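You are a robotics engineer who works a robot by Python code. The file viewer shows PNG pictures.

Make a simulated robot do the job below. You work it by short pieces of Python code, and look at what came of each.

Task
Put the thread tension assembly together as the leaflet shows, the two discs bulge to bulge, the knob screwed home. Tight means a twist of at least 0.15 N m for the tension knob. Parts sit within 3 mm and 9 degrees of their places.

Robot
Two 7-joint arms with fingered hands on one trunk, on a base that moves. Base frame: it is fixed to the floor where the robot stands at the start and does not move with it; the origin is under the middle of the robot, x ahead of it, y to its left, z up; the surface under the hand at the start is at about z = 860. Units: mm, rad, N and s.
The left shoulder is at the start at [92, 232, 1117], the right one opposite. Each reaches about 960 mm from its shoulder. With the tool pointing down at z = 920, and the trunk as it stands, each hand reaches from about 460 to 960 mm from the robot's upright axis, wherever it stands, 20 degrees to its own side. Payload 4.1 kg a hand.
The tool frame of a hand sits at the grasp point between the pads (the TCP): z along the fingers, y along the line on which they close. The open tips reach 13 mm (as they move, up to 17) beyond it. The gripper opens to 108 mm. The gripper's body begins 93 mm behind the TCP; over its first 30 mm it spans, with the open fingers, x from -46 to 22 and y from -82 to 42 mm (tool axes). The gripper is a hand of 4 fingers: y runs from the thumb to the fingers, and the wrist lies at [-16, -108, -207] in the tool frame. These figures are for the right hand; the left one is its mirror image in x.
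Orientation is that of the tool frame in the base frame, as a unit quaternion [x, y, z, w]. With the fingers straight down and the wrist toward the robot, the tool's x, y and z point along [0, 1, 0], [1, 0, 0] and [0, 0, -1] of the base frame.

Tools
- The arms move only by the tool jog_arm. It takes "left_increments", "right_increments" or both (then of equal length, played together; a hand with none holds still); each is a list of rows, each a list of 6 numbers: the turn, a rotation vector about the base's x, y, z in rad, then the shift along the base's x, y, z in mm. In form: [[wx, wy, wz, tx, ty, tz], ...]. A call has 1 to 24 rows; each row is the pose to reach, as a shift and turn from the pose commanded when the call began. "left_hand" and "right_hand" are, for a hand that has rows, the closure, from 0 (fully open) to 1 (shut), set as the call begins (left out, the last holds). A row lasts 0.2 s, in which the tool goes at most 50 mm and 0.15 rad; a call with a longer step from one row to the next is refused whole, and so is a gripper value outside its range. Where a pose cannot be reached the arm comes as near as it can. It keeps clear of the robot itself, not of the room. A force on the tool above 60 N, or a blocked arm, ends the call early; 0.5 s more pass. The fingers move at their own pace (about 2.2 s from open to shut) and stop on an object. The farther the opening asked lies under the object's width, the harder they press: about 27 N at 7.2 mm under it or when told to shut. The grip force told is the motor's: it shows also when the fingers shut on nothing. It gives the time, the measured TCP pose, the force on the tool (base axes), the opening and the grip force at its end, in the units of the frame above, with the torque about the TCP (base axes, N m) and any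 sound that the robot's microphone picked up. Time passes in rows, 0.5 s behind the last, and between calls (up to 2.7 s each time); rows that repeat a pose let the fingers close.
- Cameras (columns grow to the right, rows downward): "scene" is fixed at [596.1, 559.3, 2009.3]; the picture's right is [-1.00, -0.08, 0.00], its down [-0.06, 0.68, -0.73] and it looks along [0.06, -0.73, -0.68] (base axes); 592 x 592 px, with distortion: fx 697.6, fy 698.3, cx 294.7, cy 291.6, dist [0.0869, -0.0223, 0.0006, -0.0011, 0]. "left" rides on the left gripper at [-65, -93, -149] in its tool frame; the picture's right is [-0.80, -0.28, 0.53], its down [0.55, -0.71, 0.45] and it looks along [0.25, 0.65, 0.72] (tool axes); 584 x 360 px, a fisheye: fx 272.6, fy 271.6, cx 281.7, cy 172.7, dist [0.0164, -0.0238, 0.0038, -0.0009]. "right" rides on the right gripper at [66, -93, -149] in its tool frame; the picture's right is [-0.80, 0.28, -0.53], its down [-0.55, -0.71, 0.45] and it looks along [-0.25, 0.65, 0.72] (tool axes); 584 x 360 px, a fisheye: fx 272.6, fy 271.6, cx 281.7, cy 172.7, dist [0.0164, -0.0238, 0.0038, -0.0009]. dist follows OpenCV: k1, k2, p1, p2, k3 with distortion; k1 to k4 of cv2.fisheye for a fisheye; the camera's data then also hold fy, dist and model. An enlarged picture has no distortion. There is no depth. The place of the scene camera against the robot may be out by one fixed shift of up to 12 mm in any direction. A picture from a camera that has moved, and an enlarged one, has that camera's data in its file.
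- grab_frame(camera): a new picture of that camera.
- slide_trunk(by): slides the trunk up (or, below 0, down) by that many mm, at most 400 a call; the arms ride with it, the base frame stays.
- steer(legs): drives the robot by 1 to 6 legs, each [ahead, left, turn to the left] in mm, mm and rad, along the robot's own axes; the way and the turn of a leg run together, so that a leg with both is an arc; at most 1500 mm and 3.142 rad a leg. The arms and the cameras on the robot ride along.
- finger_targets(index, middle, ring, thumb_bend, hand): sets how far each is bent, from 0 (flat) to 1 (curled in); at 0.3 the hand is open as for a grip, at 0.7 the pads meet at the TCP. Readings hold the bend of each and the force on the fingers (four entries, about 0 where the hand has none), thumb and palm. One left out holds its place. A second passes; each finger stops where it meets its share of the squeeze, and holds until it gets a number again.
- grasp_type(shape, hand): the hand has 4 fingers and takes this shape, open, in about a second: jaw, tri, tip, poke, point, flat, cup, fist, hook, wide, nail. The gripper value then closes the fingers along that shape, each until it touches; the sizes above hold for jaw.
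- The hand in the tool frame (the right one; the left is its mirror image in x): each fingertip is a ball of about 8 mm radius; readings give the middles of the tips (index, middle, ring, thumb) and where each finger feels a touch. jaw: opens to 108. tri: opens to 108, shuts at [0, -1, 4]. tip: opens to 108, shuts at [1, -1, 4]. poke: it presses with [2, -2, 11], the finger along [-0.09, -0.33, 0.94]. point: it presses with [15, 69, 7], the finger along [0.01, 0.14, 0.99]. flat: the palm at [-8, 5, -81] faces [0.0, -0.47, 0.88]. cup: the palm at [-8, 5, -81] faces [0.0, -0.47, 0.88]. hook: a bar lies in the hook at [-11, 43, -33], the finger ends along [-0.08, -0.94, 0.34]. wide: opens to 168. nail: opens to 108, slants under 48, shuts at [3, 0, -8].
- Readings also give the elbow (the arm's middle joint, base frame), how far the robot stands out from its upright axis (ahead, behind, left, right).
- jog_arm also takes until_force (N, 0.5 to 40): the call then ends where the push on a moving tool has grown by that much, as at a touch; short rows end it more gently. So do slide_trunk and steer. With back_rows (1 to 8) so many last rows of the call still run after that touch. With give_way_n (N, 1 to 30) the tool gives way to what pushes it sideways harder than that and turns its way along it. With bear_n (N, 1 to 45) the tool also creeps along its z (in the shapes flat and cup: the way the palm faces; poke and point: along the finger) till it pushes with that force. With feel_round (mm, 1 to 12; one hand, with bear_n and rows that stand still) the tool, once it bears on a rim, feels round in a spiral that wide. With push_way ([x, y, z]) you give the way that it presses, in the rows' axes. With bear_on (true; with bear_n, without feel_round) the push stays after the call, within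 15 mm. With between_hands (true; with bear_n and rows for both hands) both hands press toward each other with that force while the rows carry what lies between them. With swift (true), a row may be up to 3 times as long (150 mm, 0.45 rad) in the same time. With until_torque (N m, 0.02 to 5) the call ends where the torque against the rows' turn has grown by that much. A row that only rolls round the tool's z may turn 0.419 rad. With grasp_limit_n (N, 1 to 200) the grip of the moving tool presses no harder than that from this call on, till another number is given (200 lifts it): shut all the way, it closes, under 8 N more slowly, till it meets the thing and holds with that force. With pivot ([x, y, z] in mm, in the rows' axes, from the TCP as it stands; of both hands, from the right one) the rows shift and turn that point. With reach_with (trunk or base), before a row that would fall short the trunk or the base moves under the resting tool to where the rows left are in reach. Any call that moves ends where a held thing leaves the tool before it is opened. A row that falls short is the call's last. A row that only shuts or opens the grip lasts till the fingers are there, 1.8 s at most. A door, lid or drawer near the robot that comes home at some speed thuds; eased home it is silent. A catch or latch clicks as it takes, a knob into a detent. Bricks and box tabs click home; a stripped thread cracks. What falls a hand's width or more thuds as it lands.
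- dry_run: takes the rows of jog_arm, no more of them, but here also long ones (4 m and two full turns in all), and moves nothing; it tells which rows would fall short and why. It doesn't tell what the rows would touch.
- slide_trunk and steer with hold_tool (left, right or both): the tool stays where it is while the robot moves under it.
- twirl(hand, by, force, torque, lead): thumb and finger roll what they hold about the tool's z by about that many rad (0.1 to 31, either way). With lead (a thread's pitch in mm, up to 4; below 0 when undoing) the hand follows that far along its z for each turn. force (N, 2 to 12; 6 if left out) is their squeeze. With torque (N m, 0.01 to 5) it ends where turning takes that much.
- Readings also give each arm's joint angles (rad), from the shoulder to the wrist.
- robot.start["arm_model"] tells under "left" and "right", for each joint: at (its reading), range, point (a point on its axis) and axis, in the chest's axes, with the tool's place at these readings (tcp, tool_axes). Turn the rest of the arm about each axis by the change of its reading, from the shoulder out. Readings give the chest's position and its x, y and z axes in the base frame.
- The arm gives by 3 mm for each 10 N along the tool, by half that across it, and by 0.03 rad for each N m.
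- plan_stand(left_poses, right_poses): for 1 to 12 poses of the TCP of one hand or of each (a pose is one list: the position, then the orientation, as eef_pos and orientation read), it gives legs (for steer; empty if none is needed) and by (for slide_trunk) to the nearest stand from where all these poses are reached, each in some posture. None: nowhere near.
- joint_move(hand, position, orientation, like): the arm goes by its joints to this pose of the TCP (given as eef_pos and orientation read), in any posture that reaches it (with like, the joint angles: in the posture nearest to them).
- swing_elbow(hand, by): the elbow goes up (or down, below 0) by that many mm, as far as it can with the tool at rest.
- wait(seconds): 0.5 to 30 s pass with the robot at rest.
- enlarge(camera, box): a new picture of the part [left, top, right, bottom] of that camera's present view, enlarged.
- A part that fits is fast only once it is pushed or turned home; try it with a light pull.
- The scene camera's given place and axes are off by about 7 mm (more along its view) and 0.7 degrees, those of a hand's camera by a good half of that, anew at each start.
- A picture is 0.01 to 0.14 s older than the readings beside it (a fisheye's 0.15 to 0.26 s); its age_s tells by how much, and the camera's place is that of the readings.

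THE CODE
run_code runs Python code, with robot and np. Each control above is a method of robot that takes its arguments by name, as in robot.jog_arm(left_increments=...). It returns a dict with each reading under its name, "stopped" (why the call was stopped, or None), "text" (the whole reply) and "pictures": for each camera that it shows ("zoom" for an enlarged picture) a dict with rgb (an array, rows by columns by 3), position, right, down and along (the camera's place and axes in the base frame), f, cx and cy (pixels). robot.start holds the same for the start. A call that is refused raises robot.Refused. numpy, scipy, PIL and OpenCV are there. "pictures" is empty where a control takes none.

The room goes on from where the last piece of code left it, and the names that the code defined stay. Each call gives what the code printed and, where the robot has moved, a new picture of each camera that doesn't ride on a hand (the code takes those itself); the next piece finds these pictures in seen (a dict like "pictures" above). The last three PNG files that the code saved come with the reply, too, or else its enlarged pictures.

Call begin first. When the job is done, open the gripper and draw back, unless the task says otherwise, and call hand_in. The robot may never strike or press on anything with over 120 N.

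Request:
begin()

```text
The code runs in /workdir/runs/start0.
time: 0.0
left_eef_pos: [562.8, -23.0, 1160.7]
left_orientation: [0.707, 0.708, 0.0, -0.002]
left_force: [0.4, 0.0, -0.7]
left_torque: [0.03, -0.03, -0.01]
left_opening: 107.9
left_gripper_force: 0.0
left_shape: jaw
left_bend: [0.3, 0.3, 0.3, 0.3]
left_finger forces: [0.1, 0.0, 0.1, 0.0, 0.0, 0.0]
left_fingertips: [[-8.9, 61.1, 3.8], [10.1, 61.8, 4.2], [28.5, 62.2, -0.5], [7.6, -60.7, 1.6]]
left_joint angles: [1.695, 0.599, -0.831, 1.998, 1.283, -2.014, 1.59]
left_elbow: [459.5, 300.3, 1207.9]
right_eef_pos: [479.1, -514.0, 1120.0]
right_orientation: [0.707, 0.707, -0.001, -0.002]
right_force: [0.4, 0.6, -0.3]
right_torque: [0.01, -0.01, 0.02]
right_opening: 107.9
right_gripper_force: 0.1
right_shape: jaw
right_bend: [0.3, 0.3, 0.3, 0.3]
right_finger forces: [0.0, 0.1, 0.0, 0.1, 0.0, 0.0]
right_fingertips: [[8.8, 60.7, 4.1], [-10.1, 62.1, 4.3], [-27.9, 62.1, 0.6], [-7.1, -61.5, 1.9]]
right_joint angles: [0.237, 2.564, -0.672, 1.84, -0.286, 0.606, 2.588]
right_elbow: [45.3, -465.6, 1404.0]
trunk travel left (down, up): [-600.0, 340.0]
robot x, y, heading: [0.9, 1.7, 0.002]
stands out: [644.0, 289.0, 368.0, 643.0]
chest position: [4.0, -1.3, 1093.5]
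chest axes: [[1.0, 0.0, -0.0032], [0.0, 1.0, 0.0017], [0.0032, -0.0017, 1.0]]
at 0 s; pictures: scene
```

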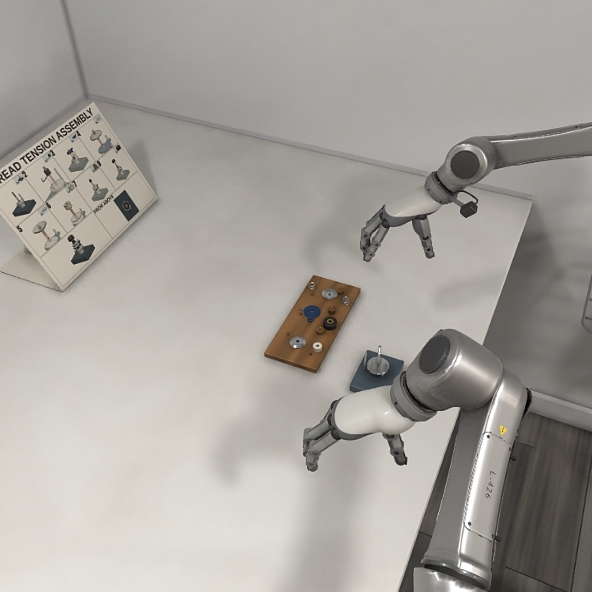

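```python
from PIL import Image
import cv2, os
print(robot.start.keys())
def save(p,name,scale=1):
    im=Image.fromarray(np.asarray(p['rgb']).astype(np.uint8))
    if scale!=1: im=im.resize((int(im.width*scale),int(im.height*scale)),Image.LANCZOS)
    im.save(name)
r=robot.enlarge(camera='scene',box=[0,95,170,295]); print(r['text']); z1=r['pictures']['zoom']; save(z1,'a.png')
print({k:v for k,v in z1.items() if k!='rgb'}, z1['rgb'].shape)
r=robot.enlarge(camera='scene',box=[255,265,375,385]); z2=r['pictures']['zoom']; save(z2,'b.png')
r=robot.enlarge(camera='scene',box=[330,320,430,420]); z3=r['pictures']['zoom']; save(z3,'c.png')
```

```text
dict_keys(['stopped', 'text', 'time', 'left_eef_pos', 'left_orientation', 'left_force', 'left_torque', 'left_opening', 'left_gripper_force', 'left_shape', 'left_bend', 'left_finger forces', 'left_fingertips', 'left_joint angles', 'left_elbow', 'right_eef_pos', 'right_orientation', 'right_force', 'right_torque', 'right_opening', 'right_gripper_force', 'right_shape', 'right_bend', 'right_finger forces', 'right_fingertips', 'right_joint angles', 'right_elbow', 'trunk travel left (down, up)', 'robot x, y, heading', 'stands out', 'chest position', 'chest axes', 'pictures', 'arm_model'])
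2.99 times; it has an f, cx and cy of its own
{'position': array([ 596.1,  559.3, 2009.3]), 'right': array([-0.9965, -0.0835,  0.    ]), 'down': array([-0.0566,  0.6761, -0.7346]), 'along': array([ 0.0613, -0.7321, -0.6785]), 'f': 2085.5, 'cx': 886.2, 'cy': 581.8, 'age_s': 0.034} (592, 592, 3)
at 0 s; pictures: a.png, b.png, c.png
```

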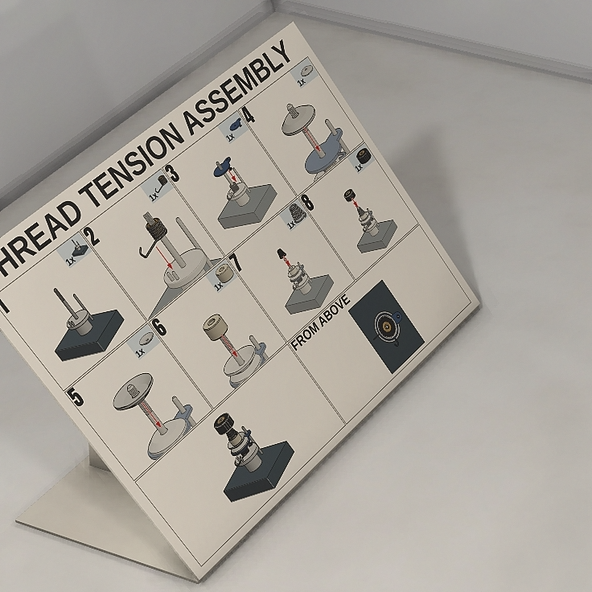

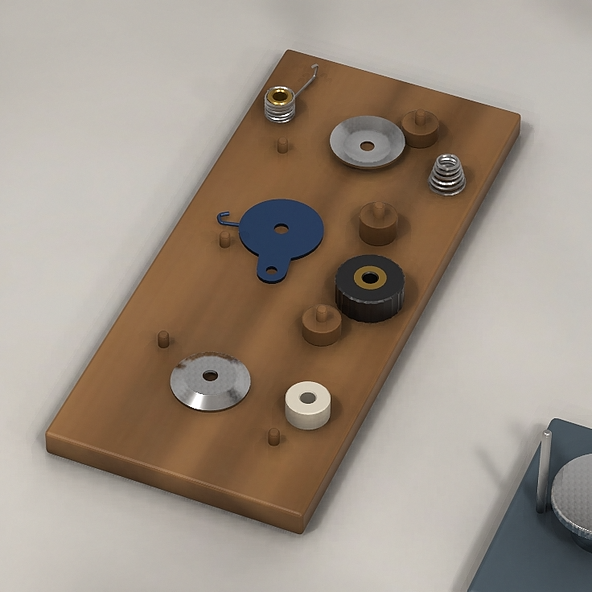

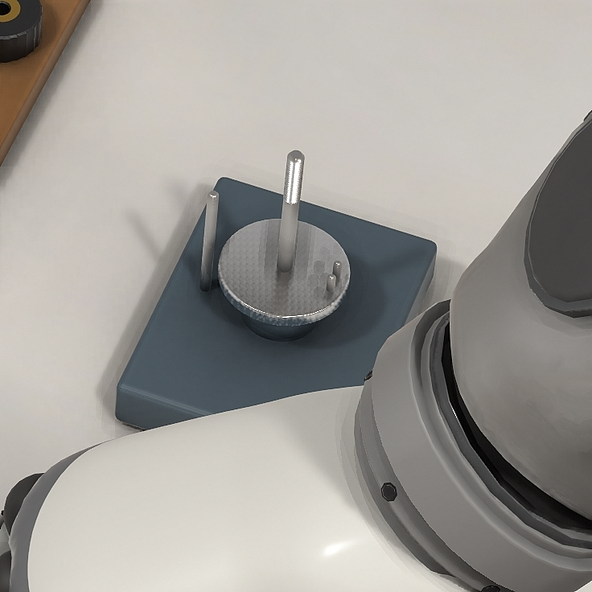

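```python
r=robot.enlarge(camera='scene',box=[0,135,85,220]); save(r['pictures']['zoom'],'a.png',1.5)
r=robot.enlarge(camera='scene',box=[55,110,140,195]); save(r['pictures']['zoom'],'b.png',1.5)
r=robot.enlarge(camera='scene',box=[20,185,105,270]); save(r['pictures']['zoom'],'c.png',1.5)
print(robot.start['arm_model'])
```

```text
{'left': {'at': [1.69559, 0.59917, -0.8313, 1.99858, 1.28194, -2.01411, 1.59069], 'range': [[-1.15192, 2.96706], [-0.40143, 2.56563], [-2.56563, 2.56563], [0.03491, 2.51327], [-2.86234, 2.86234], [-2.00713, 2.00713], [-3.00197, 3.00197]], 'point': [[66.5, 167.5, 0.2], [88.0, 233.9, 23.5], [196.9, 262.3, 46.9], [455.0, 300.7, 115.8], [454.9, 200.9, 162.7], [445.2, -2.9, 276.8], [478.5, -3.0, 233.1]], 'axis': [[0.0009, -0.9558, -0.2939], [-0.1274, -0.2916, 0.948], [-0.9475, -0.2468, -0.2033], [0.2918, -0.4073, -0.8655], [0.2741, 0.9025, -0.3323], [-0.7953, 0.0184, -0.6059], [-0.606, 0.0017, 0.7955]], 'slides': [False, False, False, False, False, False, False], 'tcp': [554.5, -19.5, 70.5], 'tool_axes': [[-0.0001, 1.0, -0.0022], [1.0, 0.0002, 0.0052], [0.0052, -0.0022, -1.0]]}, 'right': {'at': [0.23789, 2.56406, -0.67125, 1.83923, -0.28693, 0.60633, 2.58902], 'range': [[-1.15192, 2.96706], [-0.40143, 2.56563], [-2.56563, 2.56563], [0.03491, 2.51327], [-2.86234, 2.86234], [-2.00713, 2.00713], [-3.00197, 3.00197]], 'point': [[66.5, -163.8, 0.8], [71.7, -237.2, 1.5], [54.1, -300.4, 95.8], [40.6, -462.3, 311.3], [136.6, -514.7, 297.0], [362.2, -526.6, 237.0], [395.5, -526.7, 193.2]], 'axis': [[-0.0009, -0.9548, 0.2971], [-0.9711, -0.07, -0.228], [-0.1532, -0.5499, 0.8211], [0.4608, 0.6953, 0.5516], [0.8835, -0.3004, -0.3593], [0.4181, 0.8517, 0.316], [0.6057, -0.0022, -0.7957]], 'slides': [False, False, False, False, False, False, False], 'tcp': [471.4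, -510.9, 30.5], 'tool_axes': [[0.0005, 1.0, -0.0023], [1.0, -0.0005, 0.0049], [0.0049, -0.0023, -1.0]]}}
at 0 s; pictures: a.png, b.png, c.png
```

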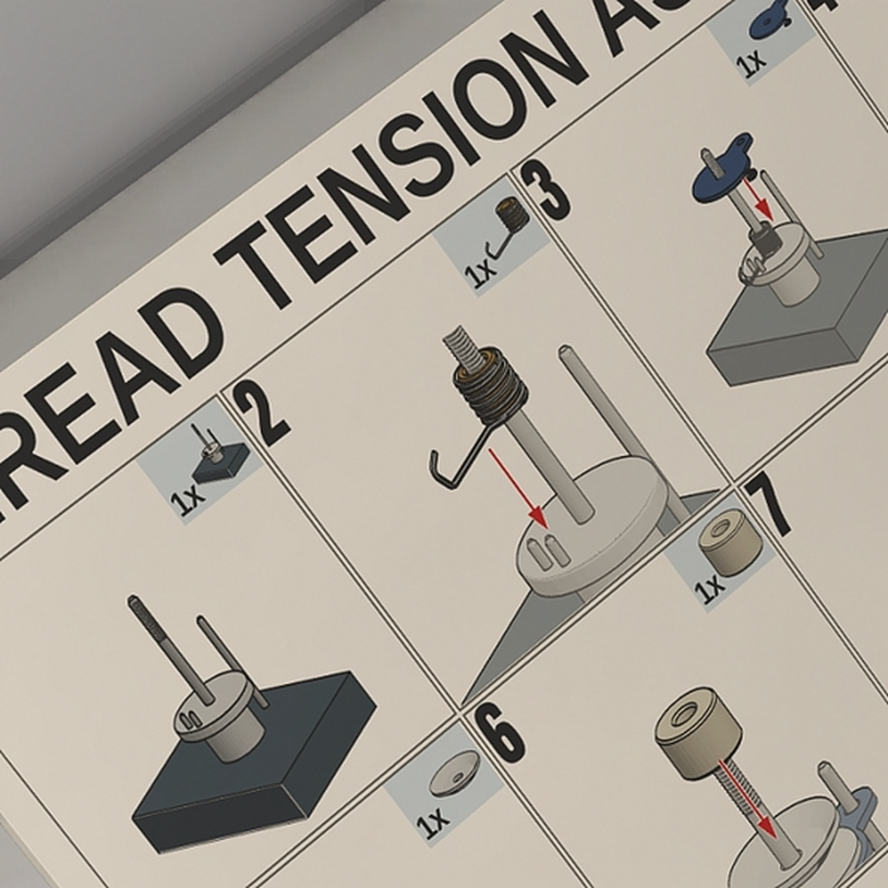

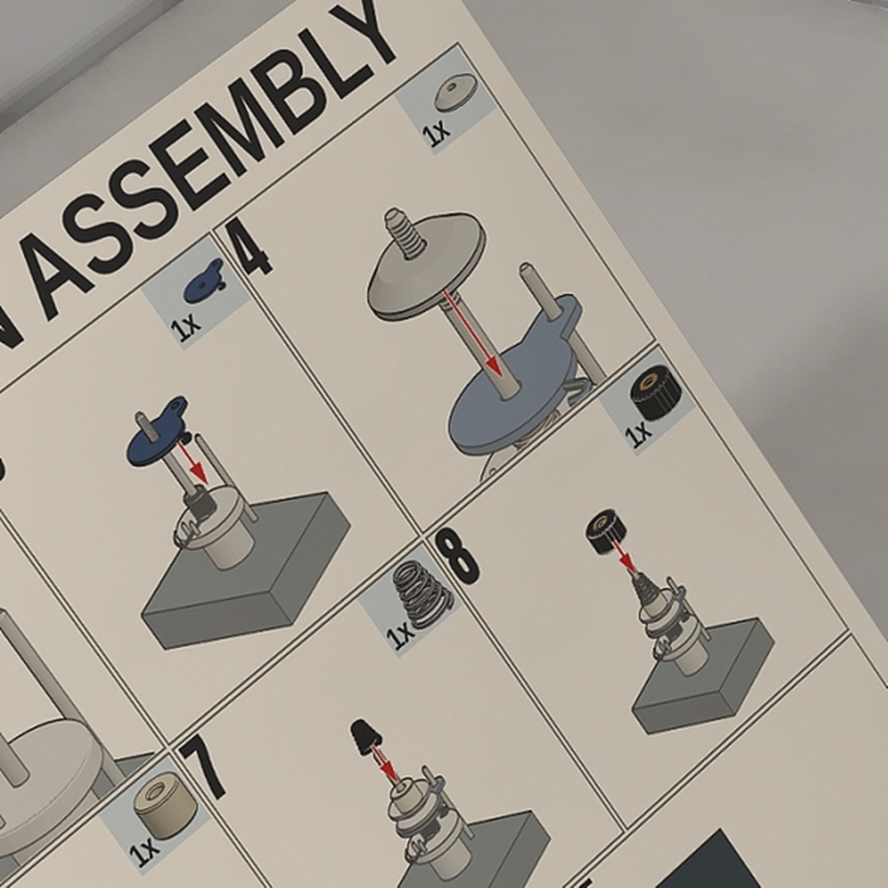

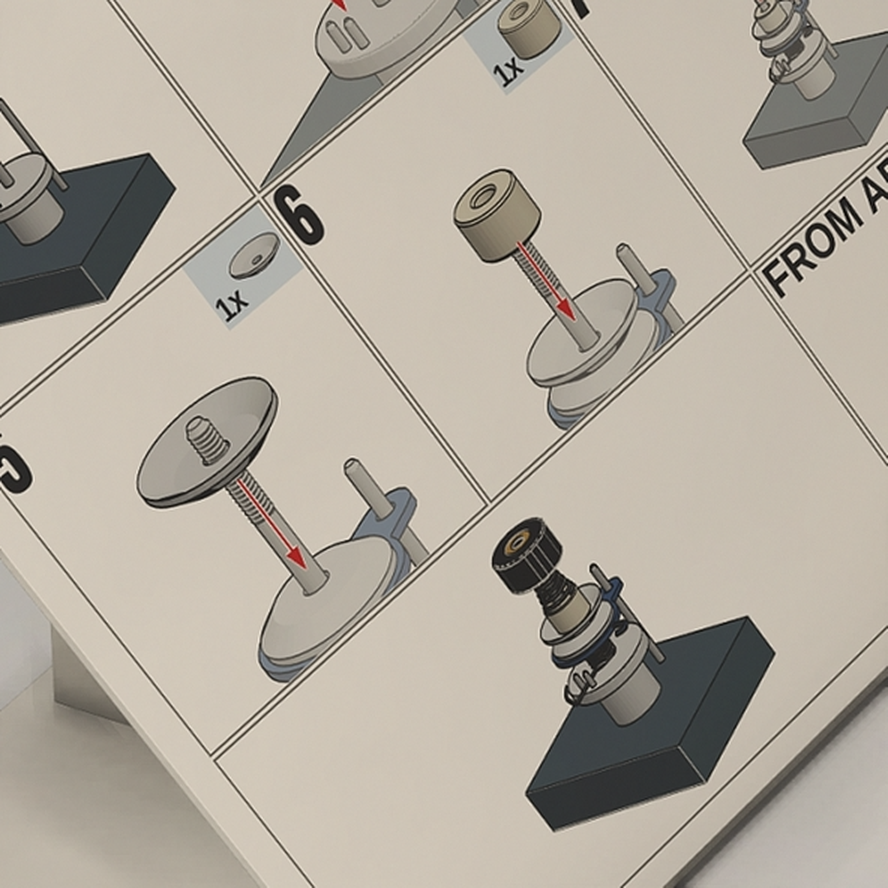

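```python
r=robot.enlarge(camera='scene',box=[100,175,155,230]); save(r['pictures']['zoom'],'a.png',1.5)
r=robot.grab_frame(camera='left'); print(r['text']); pl=r['pictures']['left']; save(pl,'b.png',1.5)
print({k:v for k,v in pl.items() if k!='rgb'})
r=robot.grab_frame(camera='right'); pr=r['pictures']['right']; save(pr,'c.png',1.5)
print({k:v for k,v in pr.items() if k!='rgb'})
```

```text
taken
{'position': array([ 469.4,  -88.7, 1308.5]), 'right': array([-0.2825, -0.7977, -0.5329]), 'down': array([-0.706 ,  0.5489, -0.4475]), 'along': array([ 0.6495,  0.2498, -0.7182]), 'f': 272.6, 'cx': 281.7, 'cy': 172.7, 'fy': 271.6, 'dist': array([ 0.0164, -0.0238,  0.0038, -0.0009]), 'model': 'fisheye', 'age_s': 0.197}
{'position': array([ 385.2, -449. , 1267.9]), 'right': array([ 0.2837, -0.7989,  0.5304]), 'down': array([-0.7064, -0.5481, -0.4478]), 'along': array([ 0.6485, -0.2476, -0.7198]), 'f': 272.6, 'cx': 281.7, 'cy': 172.7, 'fy': 271.6, 'dist': array([ 0.0164, -0.0238,  0.0038, -0.0009]), 'model': 'fisheye', 'age_s': 0.176}
at 0 s; pictures: a.png, b.png, c.png
```

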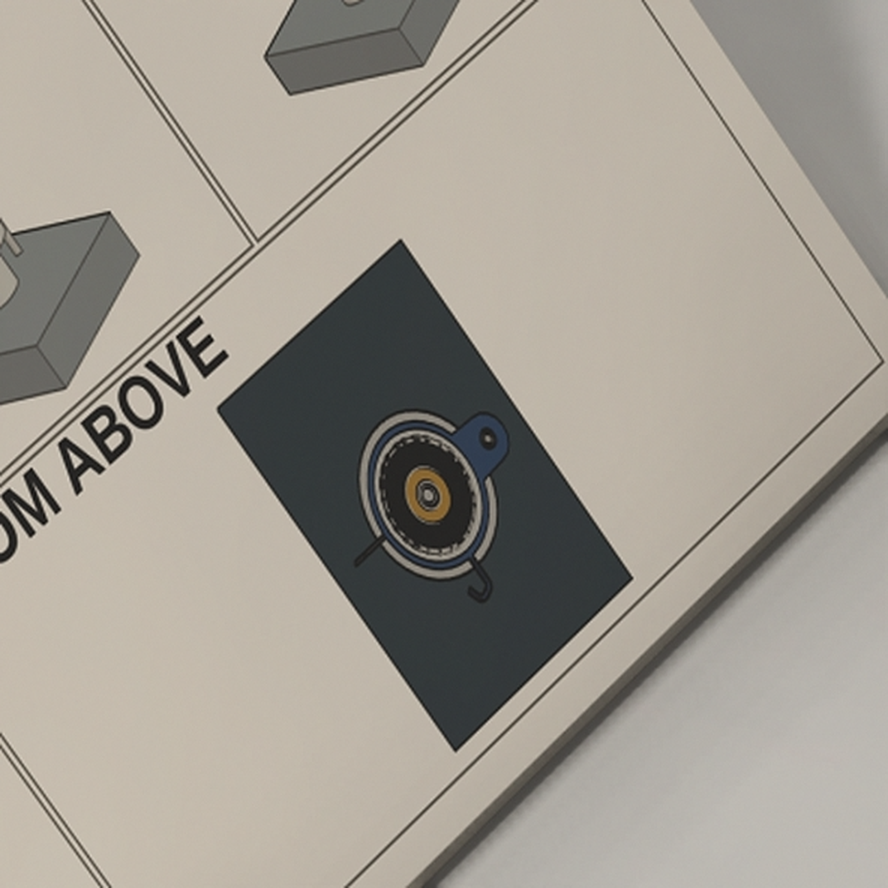

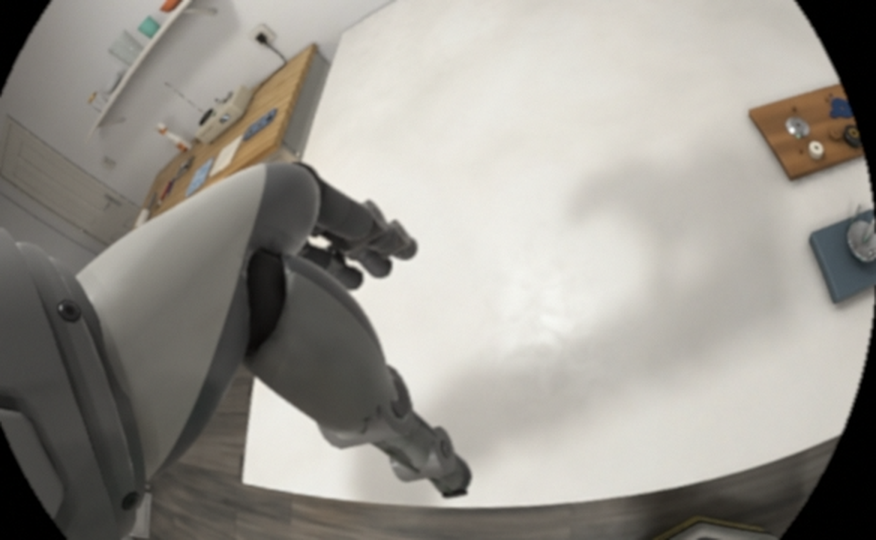

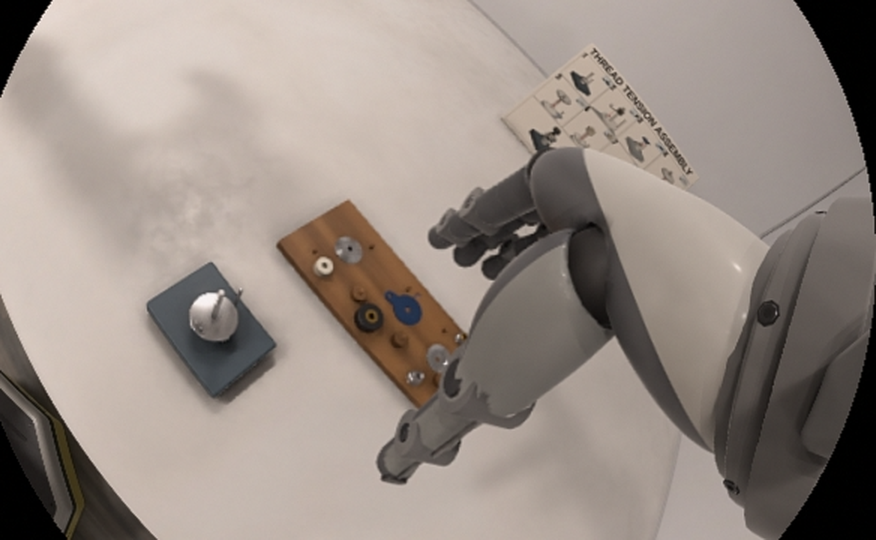

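```python
from scipy.spatial.transform import Rotation as Rot
np.set_printoptions(precision=2,suppress=True,linewidth=160)
def ray(p,u,v):
    f=p['f']; fy=p.get('fy',f)
    if 'dist' in p and p['dist'] is not None:
        K=np.array([[f,0,p['cx']],[0,fy,p['cy']],[0,0,1.]])
        pts=np.array([[[u,v]]],float)
        if p.get('model')=='fisheye': x,y=cv2.fisheye.undistortPoints(pts,K,np.array(p['dist'],float))[0,0]
        else: x,y=cv2.undistortPoints(pts,K,np.array(p['dist'],float))[0,0]
    else: x,y=(u-p['cx'])/f,(v-p['cy'])/fy
    d=np.array(p['along'])+x*np.array(p['right'])+y*np.array(p['down'])
    return np.array(p['position'],float),d/np.linalg.norm(d)
def onz(p,u,v,z):
    o,d=ray(p,u,v); return o+d*(z-o[2])/d[2]
def proj(p,X):
    X=np.atleast_2d(np.array(X,float))-np.array(p['position'])
    c=np.stack([X@np.array(p['right']),X@np.array(p['down']),X@np.array(p['along'])],1)
    f=p['f']; fy=p.get('fy',f)
    if 'dist' in p and p['dist'] is not None:
        K=np.array([[f,0,p['cx']],[0,fy,p['cy']],[0,0,1.]])
        if p.get('model')=='fisheye': o=cv2.fisheye.projectPoints(c[None],np.zeros(3),np.zeros(3),K,np.array(p['dist'],float))[0][0]
        else: o=cv2.projectPoints(c,np.zeros(3),np.zeros(3),K,np.array(p['dist'],float))[0][:,0]
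        return o
    return np.stack([p['cx']+f*c[:,0]/c[:,2],p['cy']+fy*c[:,1]/c[:,2]],1)
def tri(rays):
    A=np.zeros((3,3));b=np.zeros(3)
    for o,d in rays:
        M=np.eye(3)-np.outer(d,d);A+=M;b+=M@o
    X=np.linalg.solve(A,b)
    return X,[np.linalg.norm(np.cross(X-o,d)) for o,d in rays]
for n,(u,v) in dict(chk=(280,96),discB=(367,145),cone=(448,160),plate=(281,229),knob=(369,277),discA=(210,375),spacer=(308,398),c1=(288,50),c2=(520,114),c3=(303,515),c4=(47,433)).items():
    print(n,onz(z2,u,v,875))
for n,(u,v) in dict(post=(286,270),top=(296,153),c1=(222,178),c2=(436,243),c3=(116,390)).items():
    print(n,onz(z3,u,v,880),onz(z3,u,v,910))
# triangulate with right cam
print(tri([ray(z3,296,153),ray(pr,222/1.5,292/1.5)]))
print(tri([ray(z2,369,277),ray(pr,371/1.5,315/1.5)]))
print(tri([ray(z2,281,229),ray(pr,408/1.5,310/1.5)]))
print(tri([ray(z2,210,375),ray(pr,349/1.5,249/1.5),ray(pl,797/1.5,127/1.5)]))
```

```text
chk [ 659.5  -693.72  875.  ]
discB [ 615.29 -662.01  875.  ]
cone [ 575.97 -654.68  875.  ]
plate [ 652.92 -600.6   875.  ]
knob [ 610.14 -572.22  875.  ]
discA [ 678.66 -503.99  875.  ]
spacer [ 633.8 -493.6  875. ]
c1 [ 657.77 -728.14  875.  ]
c2 [ 541.94 -690.44  875.  ]
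c3 [ 631.85 -424.61  875.  ]
c4 [ 747.84 -462.87  875.  ]
post [ 500.77 -442.35  880.  ] [ 503.3  -415.74  910.  ]
top [ 496.83 -500.27  880.  ] [ 499.47 -472.12  910.  ]
c1 [ 524.09 -485.41  880.  ] [ 526.01 -457.66  910.  ]
c2 [ 446.45 -459.91  880.  ] [ 450.43 -432.83  910.  ]
c3 [ 560.42 -381.48  880.  ] [ 561.37 -356.48  910.  ]
(array([ 506.2 , -411.89,  975.09]), [np.float64(1.2108119454416586), np.float64(1.2108119454417667)])
(array([ 609.02, -545.87,  900.11]), [np.float64(1.225630555942571), np.float64(1.2256305559423368)])
(array([ 651.53, -588.93,  884.7 ]), [np.float64(1.4937752898071908), np.float64(1.4937752898072139)])
(array([ 679.88, -490.23,  880.01]), [np.float64(6.8819441079398675), np.float64(1.822319558167105), np.float64(8.276474333585494)])
at 0 s; pictures: none, as the robot has not moved
```

```python
S=dict(robot.start)
def upd(r):
    for k,v in r.items():
        if k not in('pictures',): S[k]=v
    return r
def pose(h='right'):
    return np.array(S[h+'_eef_pos'],float),Rot.from_quat(S[h+'_orientation'])
R0=Rot.from_matrix(np.array([[0,1,0],[1,0,0],[0,0,-1.]]).T)
def Ryaw(deg): return Rot.from_euler('z',deg,degrees=True)*R0
def rows_to(p,R,h='right',step=40,astep=0.12,n=None):
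    p0,Rc=pose(h)
    dp=np.array(p,float)-p0; w=(R*Rc.inv()).as_rotvec() if R is not None else np.zeros(3)
    if n is None: n=int(max(1,np.ceil(np.linalg.norm(dp)/step),np.ceil(np.linalg.norm(w)/astep)))
    return [list(map(float,np.r_[w*(i+1)/n,dp*(i+1)/n])) for i in range(n)]
def brief(h='right'):
    p,R=pose(h); e=(R*R0.inv()).as_euler('xyz',degrees=True)
    print(h,'t',S['time'],'p',p,'rpy',e,'F',S[h+'_force'],'T',S[h+'_torque'],'open',S[h+'_opening'],'g',S[h+'_gripper_force'],'stop',S.get('stopped'))
def dry(p,R,h='right'):
    rows=rows_to(p,R,h)
    if len(rows)>24: rows=rows_to(p,R,h,n=24)
    r=robot.dry_run(**{h+'_increments':rows}); return r['text']
for n,p in dict(chk=(659,-680,890),discA=(679,-492,890),cone=(576,-640,890),post=(506,-412,930),posthi=(506,-412,1030)).items():
    for yaw in (-90,-45,0,45):
        print(n,yaw,dry(p,Ryaw(yaw))[:200])
sc=robot.start['pictures']['scene']
for uv in [(530,200),(400,592),(90,100),(484,340)]: print(uv,onz(sc,*uv,860))
print(onz(sc,560,425,0))
```

```text
chk -90 right hand would fall short: row 4, 5, 6, 7, 8, 9, 10, 11, 12, 13, 14 (row 4: joint 2, 7 at its end (1 is at the shoulder); short by 23.0 mm and 0.122 rad; another posture of the arm reaches the last 
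chk -45 right hand would fall short: row 7, 8, 9 (row 7: joint 2, 7 at its end (1 is at the shoulder); short by 12.0 mm and 0.035 rad; another posture of the arm reaches the last pose; with reach_with the rob
chk 0 right hand would fall short: row 9 (row 9: joint 1, 2 at its end (1 is at the shoulder); short by 26.0 mm and 0.0 rad; another posture of the arm reaches the last pose; with reach_with the robot looks
chk 45 right hand would fall short: row 9 (row 9: joint 4 at its end (1 is at the shoulder); short by 16.0 mm and 0.035 rad; no clear posture reaches the last pose from here; it does with the base 100.0 mm a
discA -90 right hand would fall short: row 3, 4, 5, 6, 7, 8, 9, 10, 11, 12, 13, 14 (row 3: joint 2, 7 at its end (1 is at the shoulder); short by 22.0 mm and 0.122 rad; another posture of the arm reaches the la
discA -45 right hand would fall short: row 3, 4, 5, 6, 7, 8 (row 3: joint 2, 7 at its end (1 is at the shoulder); short by 19.0 mm and 0.052 rad; another posture of the arm reaches the last pose; with reach_wit
discA 0 every row is in reach
right fingertips at the last pose, as now bent (base frame): [[738.0, -483.0, 886.0], [739.0, -502.0, 886.0], [739.0, -520.0, 890.0], [616.0, -499.0, 888.0]]
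discA 45 right hand would fall short: row 8 (row 8: joint 1, 2 at its end (1 is at the shoulder); short by 27.0 mm and 0.07 rad; another posture of the arm reaches the last pose; with reach_with the robot look
cone -90 right hand would fall short: row 3, 4, 5, 6, 7, 8, 9, 10, 11, 12, 13, 14 (row 3: joint 2, 7 at its end (1 is at the shoulder); short by 8.0 mm and 0.052 rad; another posture of the arm reaches the las
cone -45 right hand would fall short: row 6, 7 (row 6: joint 2, 7 at its end (1 is at the shoulder); short by 39.0 mm and 0.122 rad; another posture of the arm reaches the last pose; with reach_with the robot 
cone 0 every row is in reach
right fingertips at the last pose, as now bent (base frame): [[635.0, -631.0, 886.0], [636.0, -650.0, 886.0], [636.0, -668.0, 890.0], [513.0, -647.0, 888.0]]
cone 45 every row is in reach
right fingertips at the last pose, as now bent (base frame): [[611.0, -590.0, 886.0], [625.0, -603.0, 886.0], [638.0, -616.0, 890.0], [536.0, -688.0, 888.0]]
post -90 right hand would fall short: row 2, 3, 4, 5, 6, 7, 8, 9, 10, 11, 12, 13, 14 (row 2: joint 2, 7 at its end (1 is at the shoulder); short by 5.0 mm and 0.035 rad; another posture of the arm reaches the 
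post -45 right hand would fall short: row 2, 3, 4, 5, 6, 7 (row 2: joint 2, 7 at its end (1 is at the shoulder); short by 11.0 mm and 0.052 rad; another posture of the arm reaches the last pose; with reach_wit
post 0 every row is in reach
right fingertips at the last pose, as now bent (base frame): [[565.0, -403.0, 926.0], [566.0, -422.0, 926.0], [566.0, -440.0, 930.0], [443.0, -419.0, 928.0]]
post 45 every row is in reach
right fingertips at the last pose, as now bent (base frame): [[541.0, -362.0, 926.0], [555.0, -375.0, 926.0], [568.0, -388.0, 930.0], [466.0, -460.0, 928.0]]
posthi -90 right hand would fall short: row 2, 3, 4, 5, 6, 7, 8, 9, 10, 11, 12, 13, 14 (row 2: joint 2, 7 at its end (1 is at the shoulder); short by 4.0 mm and 0.052 rad; another posture of the arm reaches the 
posthi -45 right hand would fall short: row 2, 3, 4, 5, 6, 7 (row 2: joint 2, 7 at its end (1 is at the shoulder); short by 11.0 mm and 0.07 rad; another posture of the arm reaches the last pose; with reach_with
posthi 0 every row is in reach
right fingertips at the last pose, as now bent (base frame): [[565.0, -403.0, 1026.0], [566.0, -422.0, 1026.0], [566.0, -440.0, 1030.0], [443.0, -419.0, 1028.0]]
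posthi 45 every row is in reach
right fingertips at the last pose, as now bent (base frame): [[541.0, -362.0, 1026.0], [555.0, -375.0, 1026.0], [568.0, -388.0, 1030.0], [466.0, -460.0, 1028.0]]
(530, 200) [   75.09 -1112.07   860.  ]
(400, 592) [467.37  26.56 860.  ]
(90, 100) [ 1470.88 -1576.26   860.  ]
(484, 340) [ 262.77 -556.91  860.  ]
[ -199.14 -1005.53     0.  ]
at 0 s; pictures: scene
```

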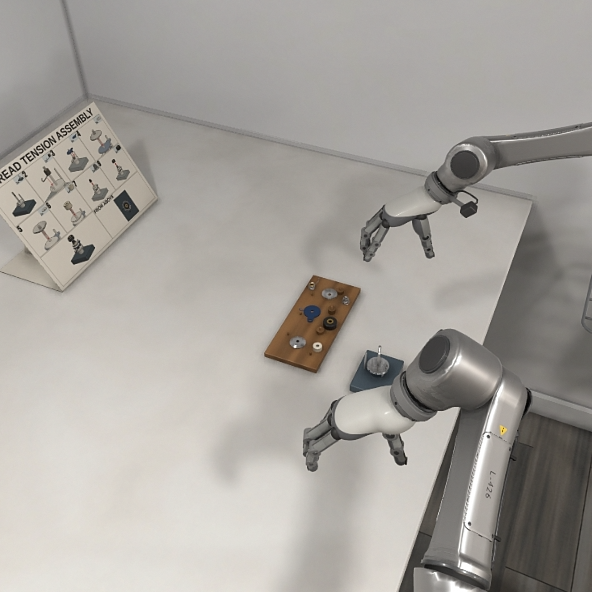

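```python
from scipy.optimize import least_squares
AM=robot.start['arm_model']
def fk(q,h='right',full=False):
    m=AM[h]; R=np.eye(3); t=np.zeros(3); pts=[];axs=[]
    for i in range(7):
        a=np.array(m['axis'][i]); a=a/np.linalg.norm(a); p=np.array(m['point'][i])
        pts.append(R@p+t); axs.append(R@a)
        th=q[i]-m['at'][i]
        Kx=np.array([[0,-a[2],a[1]],[a[2],0,-a[0]],[-a[1],a[0],0]])
        Ri=np.eye(3)+np.sin(th)*Kx+(1-np.cos(th))*Kx@Kx
        t=R@(p-Ri@p)+t; R=R@Ri
    P=R@np.array(m['tcp'])+t; Rt=R@np.array(m['tool_axes']).T
    return (P,Rt,np.array(pts),np.array(axs)) if full else (P,Rt)
def ik(P,Rt,q0,h='right',it=80,center=0.15):
    rg=np.array(AM[h]['range']); mid=rg.mean(1); half=(rg[:,1]-rg[:,0])/2
    q=np.array(q0,float)
    for k in range(it):
        p,R,pts,axs=fk(q,h,True)
        e=np.r_[(P-p)/300,Rot.from_matrix(Rt@R.T).as_rotvec()]
        J=np.vstack([np.cross(axs,p-pts).T/300,axs.T])
        Jp=J.T@np.linalg.inv(J@J.T+1e-3*np.eye(6))
        x=(q-mid)/half
        g=-center*x**5/half*3 if k<it-10 else 0*x
        dq=Jp@e+(np.eye(7)-Jp@J)@g
        s=np.abs(dq).max()
        if s>0.3: dq*=0.3/s
        q=np.clip(q+dq,rg[:,0],rg[:,1])
    return q,np.linalg.norm(e),np.min(np.minimum(q-rg[:,0],rg[:,1]-q))
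def tochest(p,R,st):
    x,y,hd,z=st; Rb=Rot.from_euler('z',hd,degrees=True).as_matrix()
    return Rb.T@(np.array(p,float)-np.array([x,y,z])),Rb.T@R.as_matrix()
rng=np.random.default_rng(0)
rg=np.array(AM['right']['range'])
st=(4,-1,0,1093.5)
for name,p in (('post',(506,-412,950)),('plate',(652,-590,890))):
  for yaw in (-75,-30,30):
    P,Rt=tochest(p,Ryaw(yaw),st); sols=[]
    for k in range(12):
        q,e,mg=ik(P,Rt,rng.uniform(rg[:,0],rg[:,1]))
        if e<2e-3 and not any(np.abs(q-s).max()<0.4 for s,_ in sols): sols.append((q,mg))
    print(name,yaw)
    for q,mg in sorted(sols,key=lambda s:-s[1]): print('  ',q,round(mg,2),fk(q,full=True)[2][3])
```

```text
post -75
   [ 1.76  1.51 -1.7   2.02 -1.83  1.7  -1.03] 0.3 [ 250.44 -553.07  154.51]
   [-0.8   2.42  0.67  2.29  1.44 -1.4   2.47] 0.15 [ 222.16 -497.7   229.6 ]
   [ 1.08 -0.28  0.84  2.01 -1.31 -1.76  0.14] 0.12 [ 388.79  -92.44 -177.01]
   [ 1.76  1.54 -1.8   2.41  1.29 -1.72  2.48] 0.11 [ 238.5  -560.23  150.8 ]
   [ 1.05 -0.31  0.92  2.4   1.82  1.78  2.91] 0.09 [ 380.28  -89.28 -187.73]
   [ 2.06 -0.34  2.18  2.01 -1.78 -0.79  0.11] 0.06 [379.69   9.92  99.32]
post -30
   [ 1.35  1.76 -1.25  2.14 -1.93  1.28 -1.81] 0.37 [ 161.49 -594.21  123.09]
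   [ 2.12 -0.11  2.14  2.13 -1.24 -1.04 -1.21] 0.3 [401.71 -54.26 164.  ]
   [ 0.61  1.67 -0.59  2.48  1.01 -1.46  1.61] 0.04 [ 153.47 -609.36   57.93]
   [ 1.99 -0.22  2.18  2.49  2.22  1.23  1.63] 0.02 [408.18 -30.06  98.88]
   [ 1.61 -0.32  1.76  2.49  2.21  1.58  1.84] 0.02 [418.5  -40.89 -27.39]
   [ 1.36  1.79 -1.47  2.5   0.97 -1.29  1.7 ] 0.02 [ 148.85 -597.2   120.89]
post 30
   [-0.3   2.19 -0.14  1.93 -0.51  0.41  2.33] 0.37 [ 124.08 -554.35  208.83]
   [ 0.07  1.59  0.1   2.25  1.56 -1.05  0.21] 0.26 [ 106.28 -619.47   13.22]
   [2.13 0.23 2.29 2.29 1.77 1.52 0.61] 0.22 [ 420.46 -168.13  210.17]
   [ 0.95  1.92 -1.02  2.3   1.67 -0.68  0.19] 0.22 [ 101.04 -598.64  131.57]
   [ 0.19  1.71 -0.17  1.86 -1.27  0.91  2.88] 0.12 [ 113.32 -614.85   58.07]
plate -75
   [ 1.34  1.42 -1.57  1.66  1.09 -1.42  1.94] 0.59 [ 276.27 -562.37   73.19]
   [ 1.14  0.12  1.09  1.27 -1.11 -1.43  0.4 ] 0.52 [ 439.69 -236.51 -137.58]
   [1.62 0.07 1.93 1.68 1.7  0.88 2.96] 0.04 [ 467.95 -173.07   13.78]
plate -30
   [ 1.14  1.59 -1.39  1.74  1.06 -0.91  1.22] 0.77 [ 212.31 -591.93   70.81]
   [ 1.3   1.57 -1.49  1.34 -1.73  0.84 -2.4 ] 0.6 [ 227.06 -583.29   88.07]
   [ 1.5   0.18  1.69  1.37 -1.   -1.24 -0.78] 0.58 [ 470.85 -225.11  -13.32]
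   [1.57 0.17 1.98 1.72 2.23 1.2  1.91] 0.57 [ 471.58 -214.41    2.3 ]
   [ 1.07  0.21  1.04  1.45 -0.52 -1.6  -0.41] 0.4 [ 429.61 -277.04 -153.77]
plate 30
   [ 0.82  1.41 -0.86  0.95 -1.02  1.07  2.17] 0.83 [ 237.22 -586.81   -3.04]
   [ 1.03  1.52 -1.09  1.35  2.04 -0.92 -0.58] 0.82 [ 229.08 -588.39   49.53]
   [ 0.64  1.32 -0.37  1.36  1.66 -1.2  -0.48] 0.81 [ 228.53 -587.18  -41.4 ]
   [1.64 0.54 2.21 1.36 1.92 1.57 1.02] 0.36 [ 454.91 -336.72   65.74]
at 0 s; pictures: none, as the robot has not moved
```

```python
def zoom(cam,box,name=None,scale=1):
    r=robot.enlarge(camera=cam,box=[int(round(b)) for b in box]); p=r['pictures']['zoom']
    if name: save(p,name,scale)
    return p
za=zoom('right',[90,165,190,265],'a.png',2); print(za['rgb'].shape,za['f'])
zb=zoom('right',[200,145,320,265],'b.png',2); print(zb['rgb'].shape,zb['f'])
c=onz(z2,281,229,884); 
for n,uv in dict(tab=(271,271),hook=(222,221)).items():
    d=onz(z2,*uv,884)-c; print(n,d,np.linalg.norm(d),np.degrees(np.arctan2(d[1],d[0])))
c=onz(z2,280,112,884); d=onz(z2,314,78,884)-c; print('chk',c,d,np.degrees(np.arctan2(d[1],d[0])))
```

```text
(584, 584, 3) 1080.5
(584, 584, 3) 1244.0
tab [ 2.79 28.03  0.  ] 28.171468833588285 84.32272161766387
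hook [27.88 -3.04  0.  ] 28.046279678302902 -6.22240373122397
chk [ 658.24 -672.25  884.  ] [-14.97 -26.03   0.  ] -119.90678596929611
at 0 s; pictures: a.png, b.png
```

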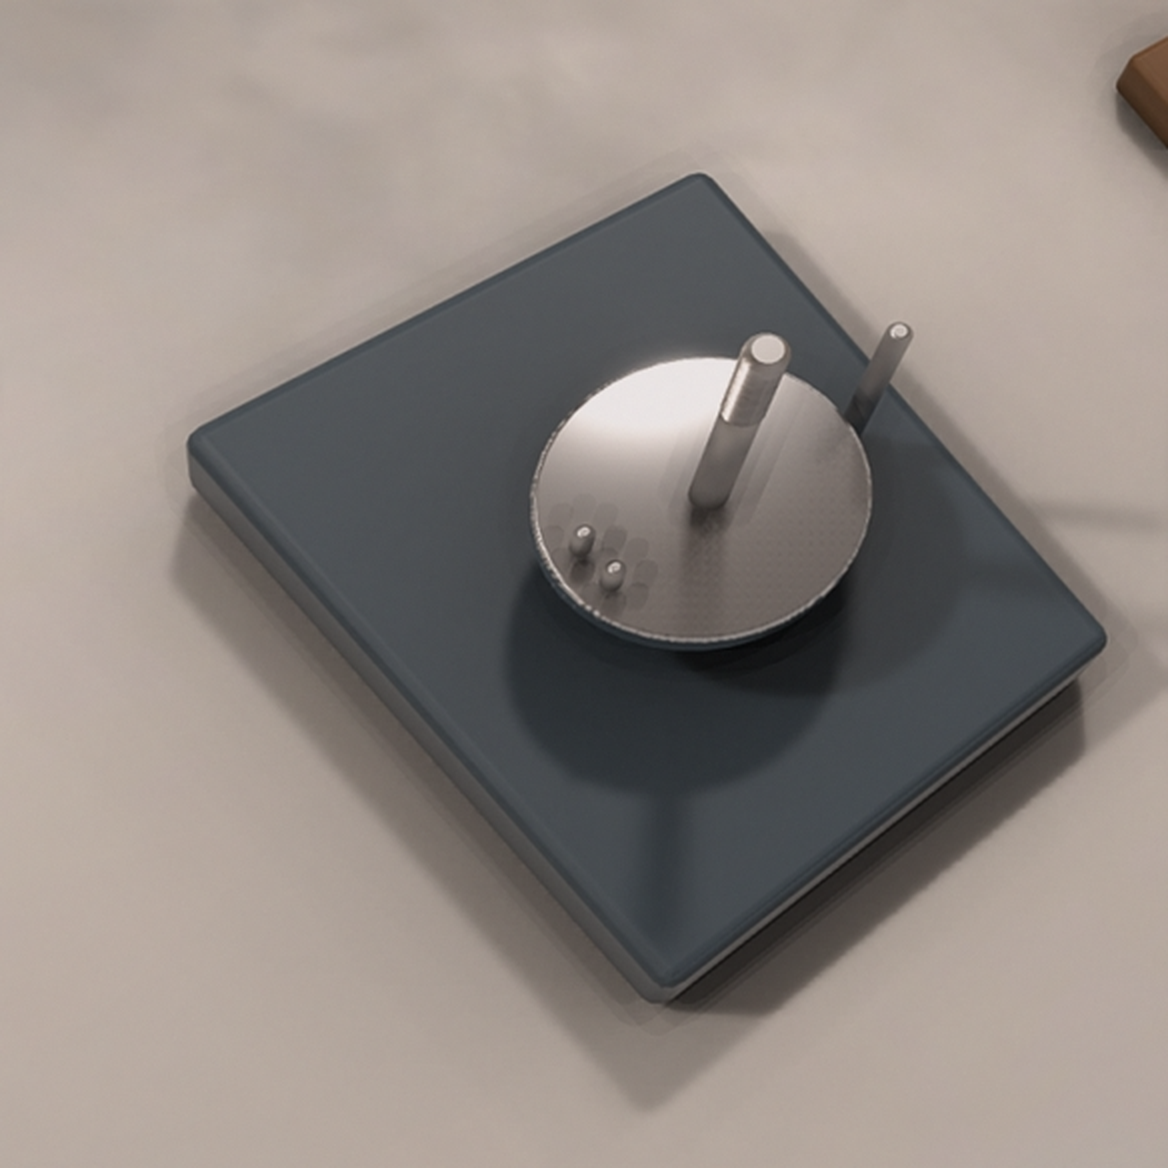

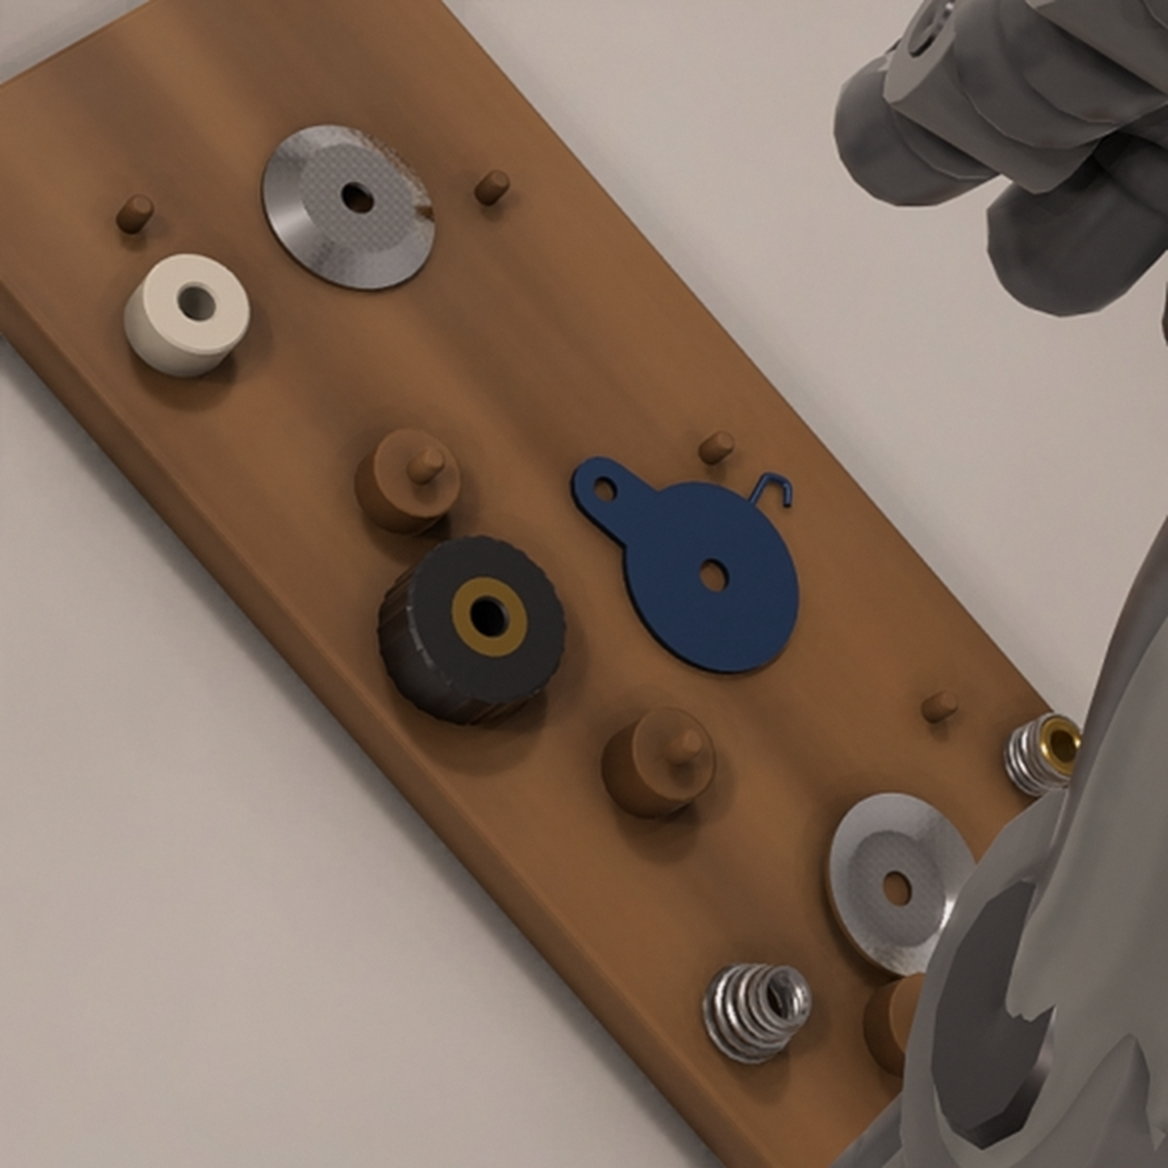

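```python
def h2(u,v,s=2): return ((u+0.5)/s-0.5,(v+0.5)/s-0.5)
A={'posttop':((296,153),(767,348)),'postbase':((286,267),(708,494)),'guidetop':((213,193),(899,331)),'pinL':((332,277),(584,532)),'pinR':((338,263),(615,567)),'c1':((436,243),(660,985)),'c2':((222,178),(1103,637)),'c3':((116,390),(700,177))}
G={}
for n,(a,b) in A.items():
    X,res=tri([ray(z3,*a),ray(za,*h2(*b))]); G[n]=X; print(n,X,round(res[0],2))
B={'discA':((210,375),(357,197)),'spacer':((308,398),(196,301)),'knob':((369,277),(489,617)),'plate':((281,229),(713,574)),'tab':((271,271),(605,488)),'discB':((367,146),(897,887)),'cone':((448,160),(786,993)),'chk':((280,96),(1061,741)),'peg1':((274,431),(141,205)),'peg2':((163,334),(498,180)),'peg3':((225,235),(723,441)),'peg4':((283,141),(946,700)),'peg5':((321,308),(432,458)),'peg6':((378,206),(691,740))}
for n,(a,b) in B.items():
    X,res=tri([ray(z2,*a),ray(zb,*h2(*b))]); G[n]=X; print(n,X,round(res[0],2))
for a,b in (('guidetop','posttop'),('pinL','posttop'),('pinR','posttop'),('tab','plate')):
    d=G[a]-G[b]; print(a,d,np.hypot(*d[:2]),np.degrees(np.arctan2(d[1],d[0])))
```

```text
posttop [ 506.07 -411.8   975.07] 1.05
postbase [ 505.41 -411.12  917.96] 1.68
guidetop [ 531.88 -420.68  942.78] 0.89
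pinL [ 490.23 -402.02  924.47] 1.77
pinR [ 488.02 -408.28  924.81] 1.66
c1 [ 449.66 -445.81  896.22] 1.16
c2 [ 525.41 -473.09  893.75] 0.55
c3 [ 561.86 -374.81  889.12] 1.37
discA [ 677.6  -492.12  887.4 ] 0.24
spacer [ 633.27 -475.93  894.2 ] 0.15
knob [ 609.08 -547.88  898.15] 1.17
plate [ 651.59 -588.88  884.88] 1.38
tab [ 654.62 -561.65  884.65] 0.94
discB [ 613.84 -646.55  886.21] 2.2
cone [ 575.22 -623.63  901.81] 2.04
chk [ 657.13 -668.51  894.76] 2.55
peg1 [ 647.1  -459.16  889.83] 0.19
peg2 [ 700.49 -514.67  887.91] 0.62
peg3 [ 677.17 -579.28  888.4 ] 1.24
peg4 [ 654.06 -643.67  889.02] 2.11
peg5 [ 629.83 -525.8   899.02] 0.93
peg6 [ 606.98 -589.99  902.38] 1.35
guidetop [ 25.81  -8.88 -32.29] 27.298100132152197 -18.97595215372459
pinL [-15.83   9.78 -50.6 ] 18.60860142862793 148.30890193889846
pinR [-18.05   3.52 -50.26] 18.38703452050754 168.96814218562886
tab [ 3.04 27.23 -0.23] 27.39677956302439 83.63827105253527
at 0 s; pictures: none, as the robot has not moved
```

```python
tasks=[((652,-589,888),50),((652,-589,1000),50),((657,-668,890),0),((657,-668,890),20),((678,-492,888),0),((575,-624,890),0),((506,-412,1000),-85),((506,-412,925),-85),((506,-412,925),-55),((506,-412,1000),-55),((506,-412,970),-20),((506,-412,970),20)]
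def evalstand(st,q0=np.array([1.1,1.55,-1.3,1.7,1.3,-0.95,0.8]),verbose=False):
    out=[]
    for p,yaw in tasks:
        P,Rt=tochest(p,Ryaw(yaw),st)
        q=q0.copy(); q[6]=np.clip(0.3-(yaw-st[2])*0.025,-2,2.5)
        q,e,mg=ik(P,Rt,q,it=50); out.append(mg if e<2e-3 else -e*10)
        if verbose: print(p,yaw,q,round(mg,2),round(e,4))
    return np.array(out)
for hd in (0,-19,-30):
  for (x,y) in ((0,0),(0,-80),(-40,-120),(50,-20)):
    for z in (1093,1200):
        o=evalstand((x,y,hd,z)); print(hd,x,y,z,o,round(o.min(),2))
```

```text
0 0 0 1093 [0.71 0.56 1.04 0.96 0.75 0.75 0.2  0.17 0.05 0.07 0.05 0.18] 0.05
0 0 0 1200 [0.81 0.71 1.15 0.97 0.83 0.8  0.17 0.21 0.12 0.06 0.08 0.19] 0.06
0 0 -80 1093 [ 0.86  0.72  0.91  1.04  0.62  0.53  0.18  0.14 -0.04  0.02 -0.74  0.06] -0.74
0 0 -80 1200 [ 0.93  0.86  0.97  1.09  0.71  0.61  0.1   0.04  0.06  0.   -0.24  0.08] -0.24
0 -40 -120 1093 [0.88 0.73 0.95 1.11 0.72 0.57 0.26 0.14 0.12 0.14 0.05 0.13] 0.05
0 -40 -120 1200 [1.   0.88 1.02 1.17 0.81 0.65 0.1  0.04 0.18 0.13 0.08 0.15] 0.04
0 50 -20 1093 [ 0.74  0.69  0.87  0.87  0.55  0.55  0.03 -0.06 -1.98 -1.47 -2.06  0.02] -2.06
0 50 -20 1200 [ 0.82  0.73  0.98  0.93  0.63  0.63 -0.03  0.04 -0.77 -1.86 -1.54  0.05] -1.86
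-19 0 0 1093 [-0.06 -0.36  0.93  0.42  1.04  0.97  0.41  0.42  0.29  0.31  0.26  0.38] -0.36
-19 0 0 1200 [-0.43 -0.06  0.83 -0.43  1.13  1.03  0.38  0.34  0.35  0.3   0.28  0.38] -0.43
-19 0 -80 1093 [0.74 0.61 1.07 0.96 0.92 0.75 0.38 0.27 0.25 0.27 0.19 0.27] 0.19
-19 0 -80 1200 [0.83 0.73 1.2  0.99 1.   0.82 0.23 0.17 0.31 0.26 0.22 0.29] 0.17
-19 -40 -120 1093 [0.74 0.61 1.05 0.96 0.97 0.81 0.41 0.3  0.39 0.41 0.31 0.37] 0.3
-19 -40 -120 1200 [0.74 0.73 1.1  0.88 1.06 0.89 0.26 0.2  0.42 0.4  0.33 0.39] 0.2
-19 50 -20 1093 [0.71 0.58 1.09 0.93 0.81 0.74 0.28 0.25 0.11 0.13 0.08 0.2 ] 0.08
-19 50 -20 1200 [0.79 0.7  1.23 1.   0.88 0.8  0.25 0.2  0.18 0.12 0.11 0.21] 0.11
-30 0 0 1093 [-1.34 -1.52 -0.28 -1.3   1.01  1.05  0.47  0.47  0.46  0.47  0.41  0.54] -1.52
-30 0 0 1200 [-1.58 -1.34 -0.77 -1.68  0.93  1.18  0.46  0.43  0.49  0.46  0.44  0.54] -1.68
-30 0 -80 1093 [ 0.34 -0.2   0.98  0.65  0.98  0.94  0.48  0.37  0.42  0.44  0.35  0.43] -0.2
-30 0 -80 1200 [-0.46  0.35  0.88 -0.03  0.89  1.01  0.33  0.28  0.45  0.42  0.37  0.44] -0.46
-30 -40 -120 1093 [-0.69 -0.83  0.83 -0.15  0.83  1.02  0.49  0.42  0.53  0.55  0.47  0.54] -0.83
-30 -40 -120 1200 [-1.04 -0.69  0.7  -0.66  0.74  1.09  0.38  0.32  0.47  0.52  0.5   0.55] -1.04
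-30 50 -20 1093 [0.6  0.46 1.02 0.72 1.01 0.91 0.44 0.37 0.27 0.29 0.23 0.34] 0.23
-30 50 -20 1200 [0.33 0.6  0.95 0.52 1.07 0.97 0.33 0.29 0.33 0.28 0.26 0.35] 0.26
at 0 s; pictures: none, as the robot has not moved
```

```python
zoom('scene',[392,150,592,350],'a.png'); zoom('scene',[392,350,592,550],'b.png')
print(proj(sc,[S['right_elbow'],[92,-232,1117],[0,0,0],[0,-400,0],[0,-700,0]]))
```

```text
[[697.46 153.7 ]
 [645.07 383.71]
 [562.44 765.95]
 [531.6  594.96]
 [514.66 499.14]]
at 0 s; pictures: a.png, b.png
```

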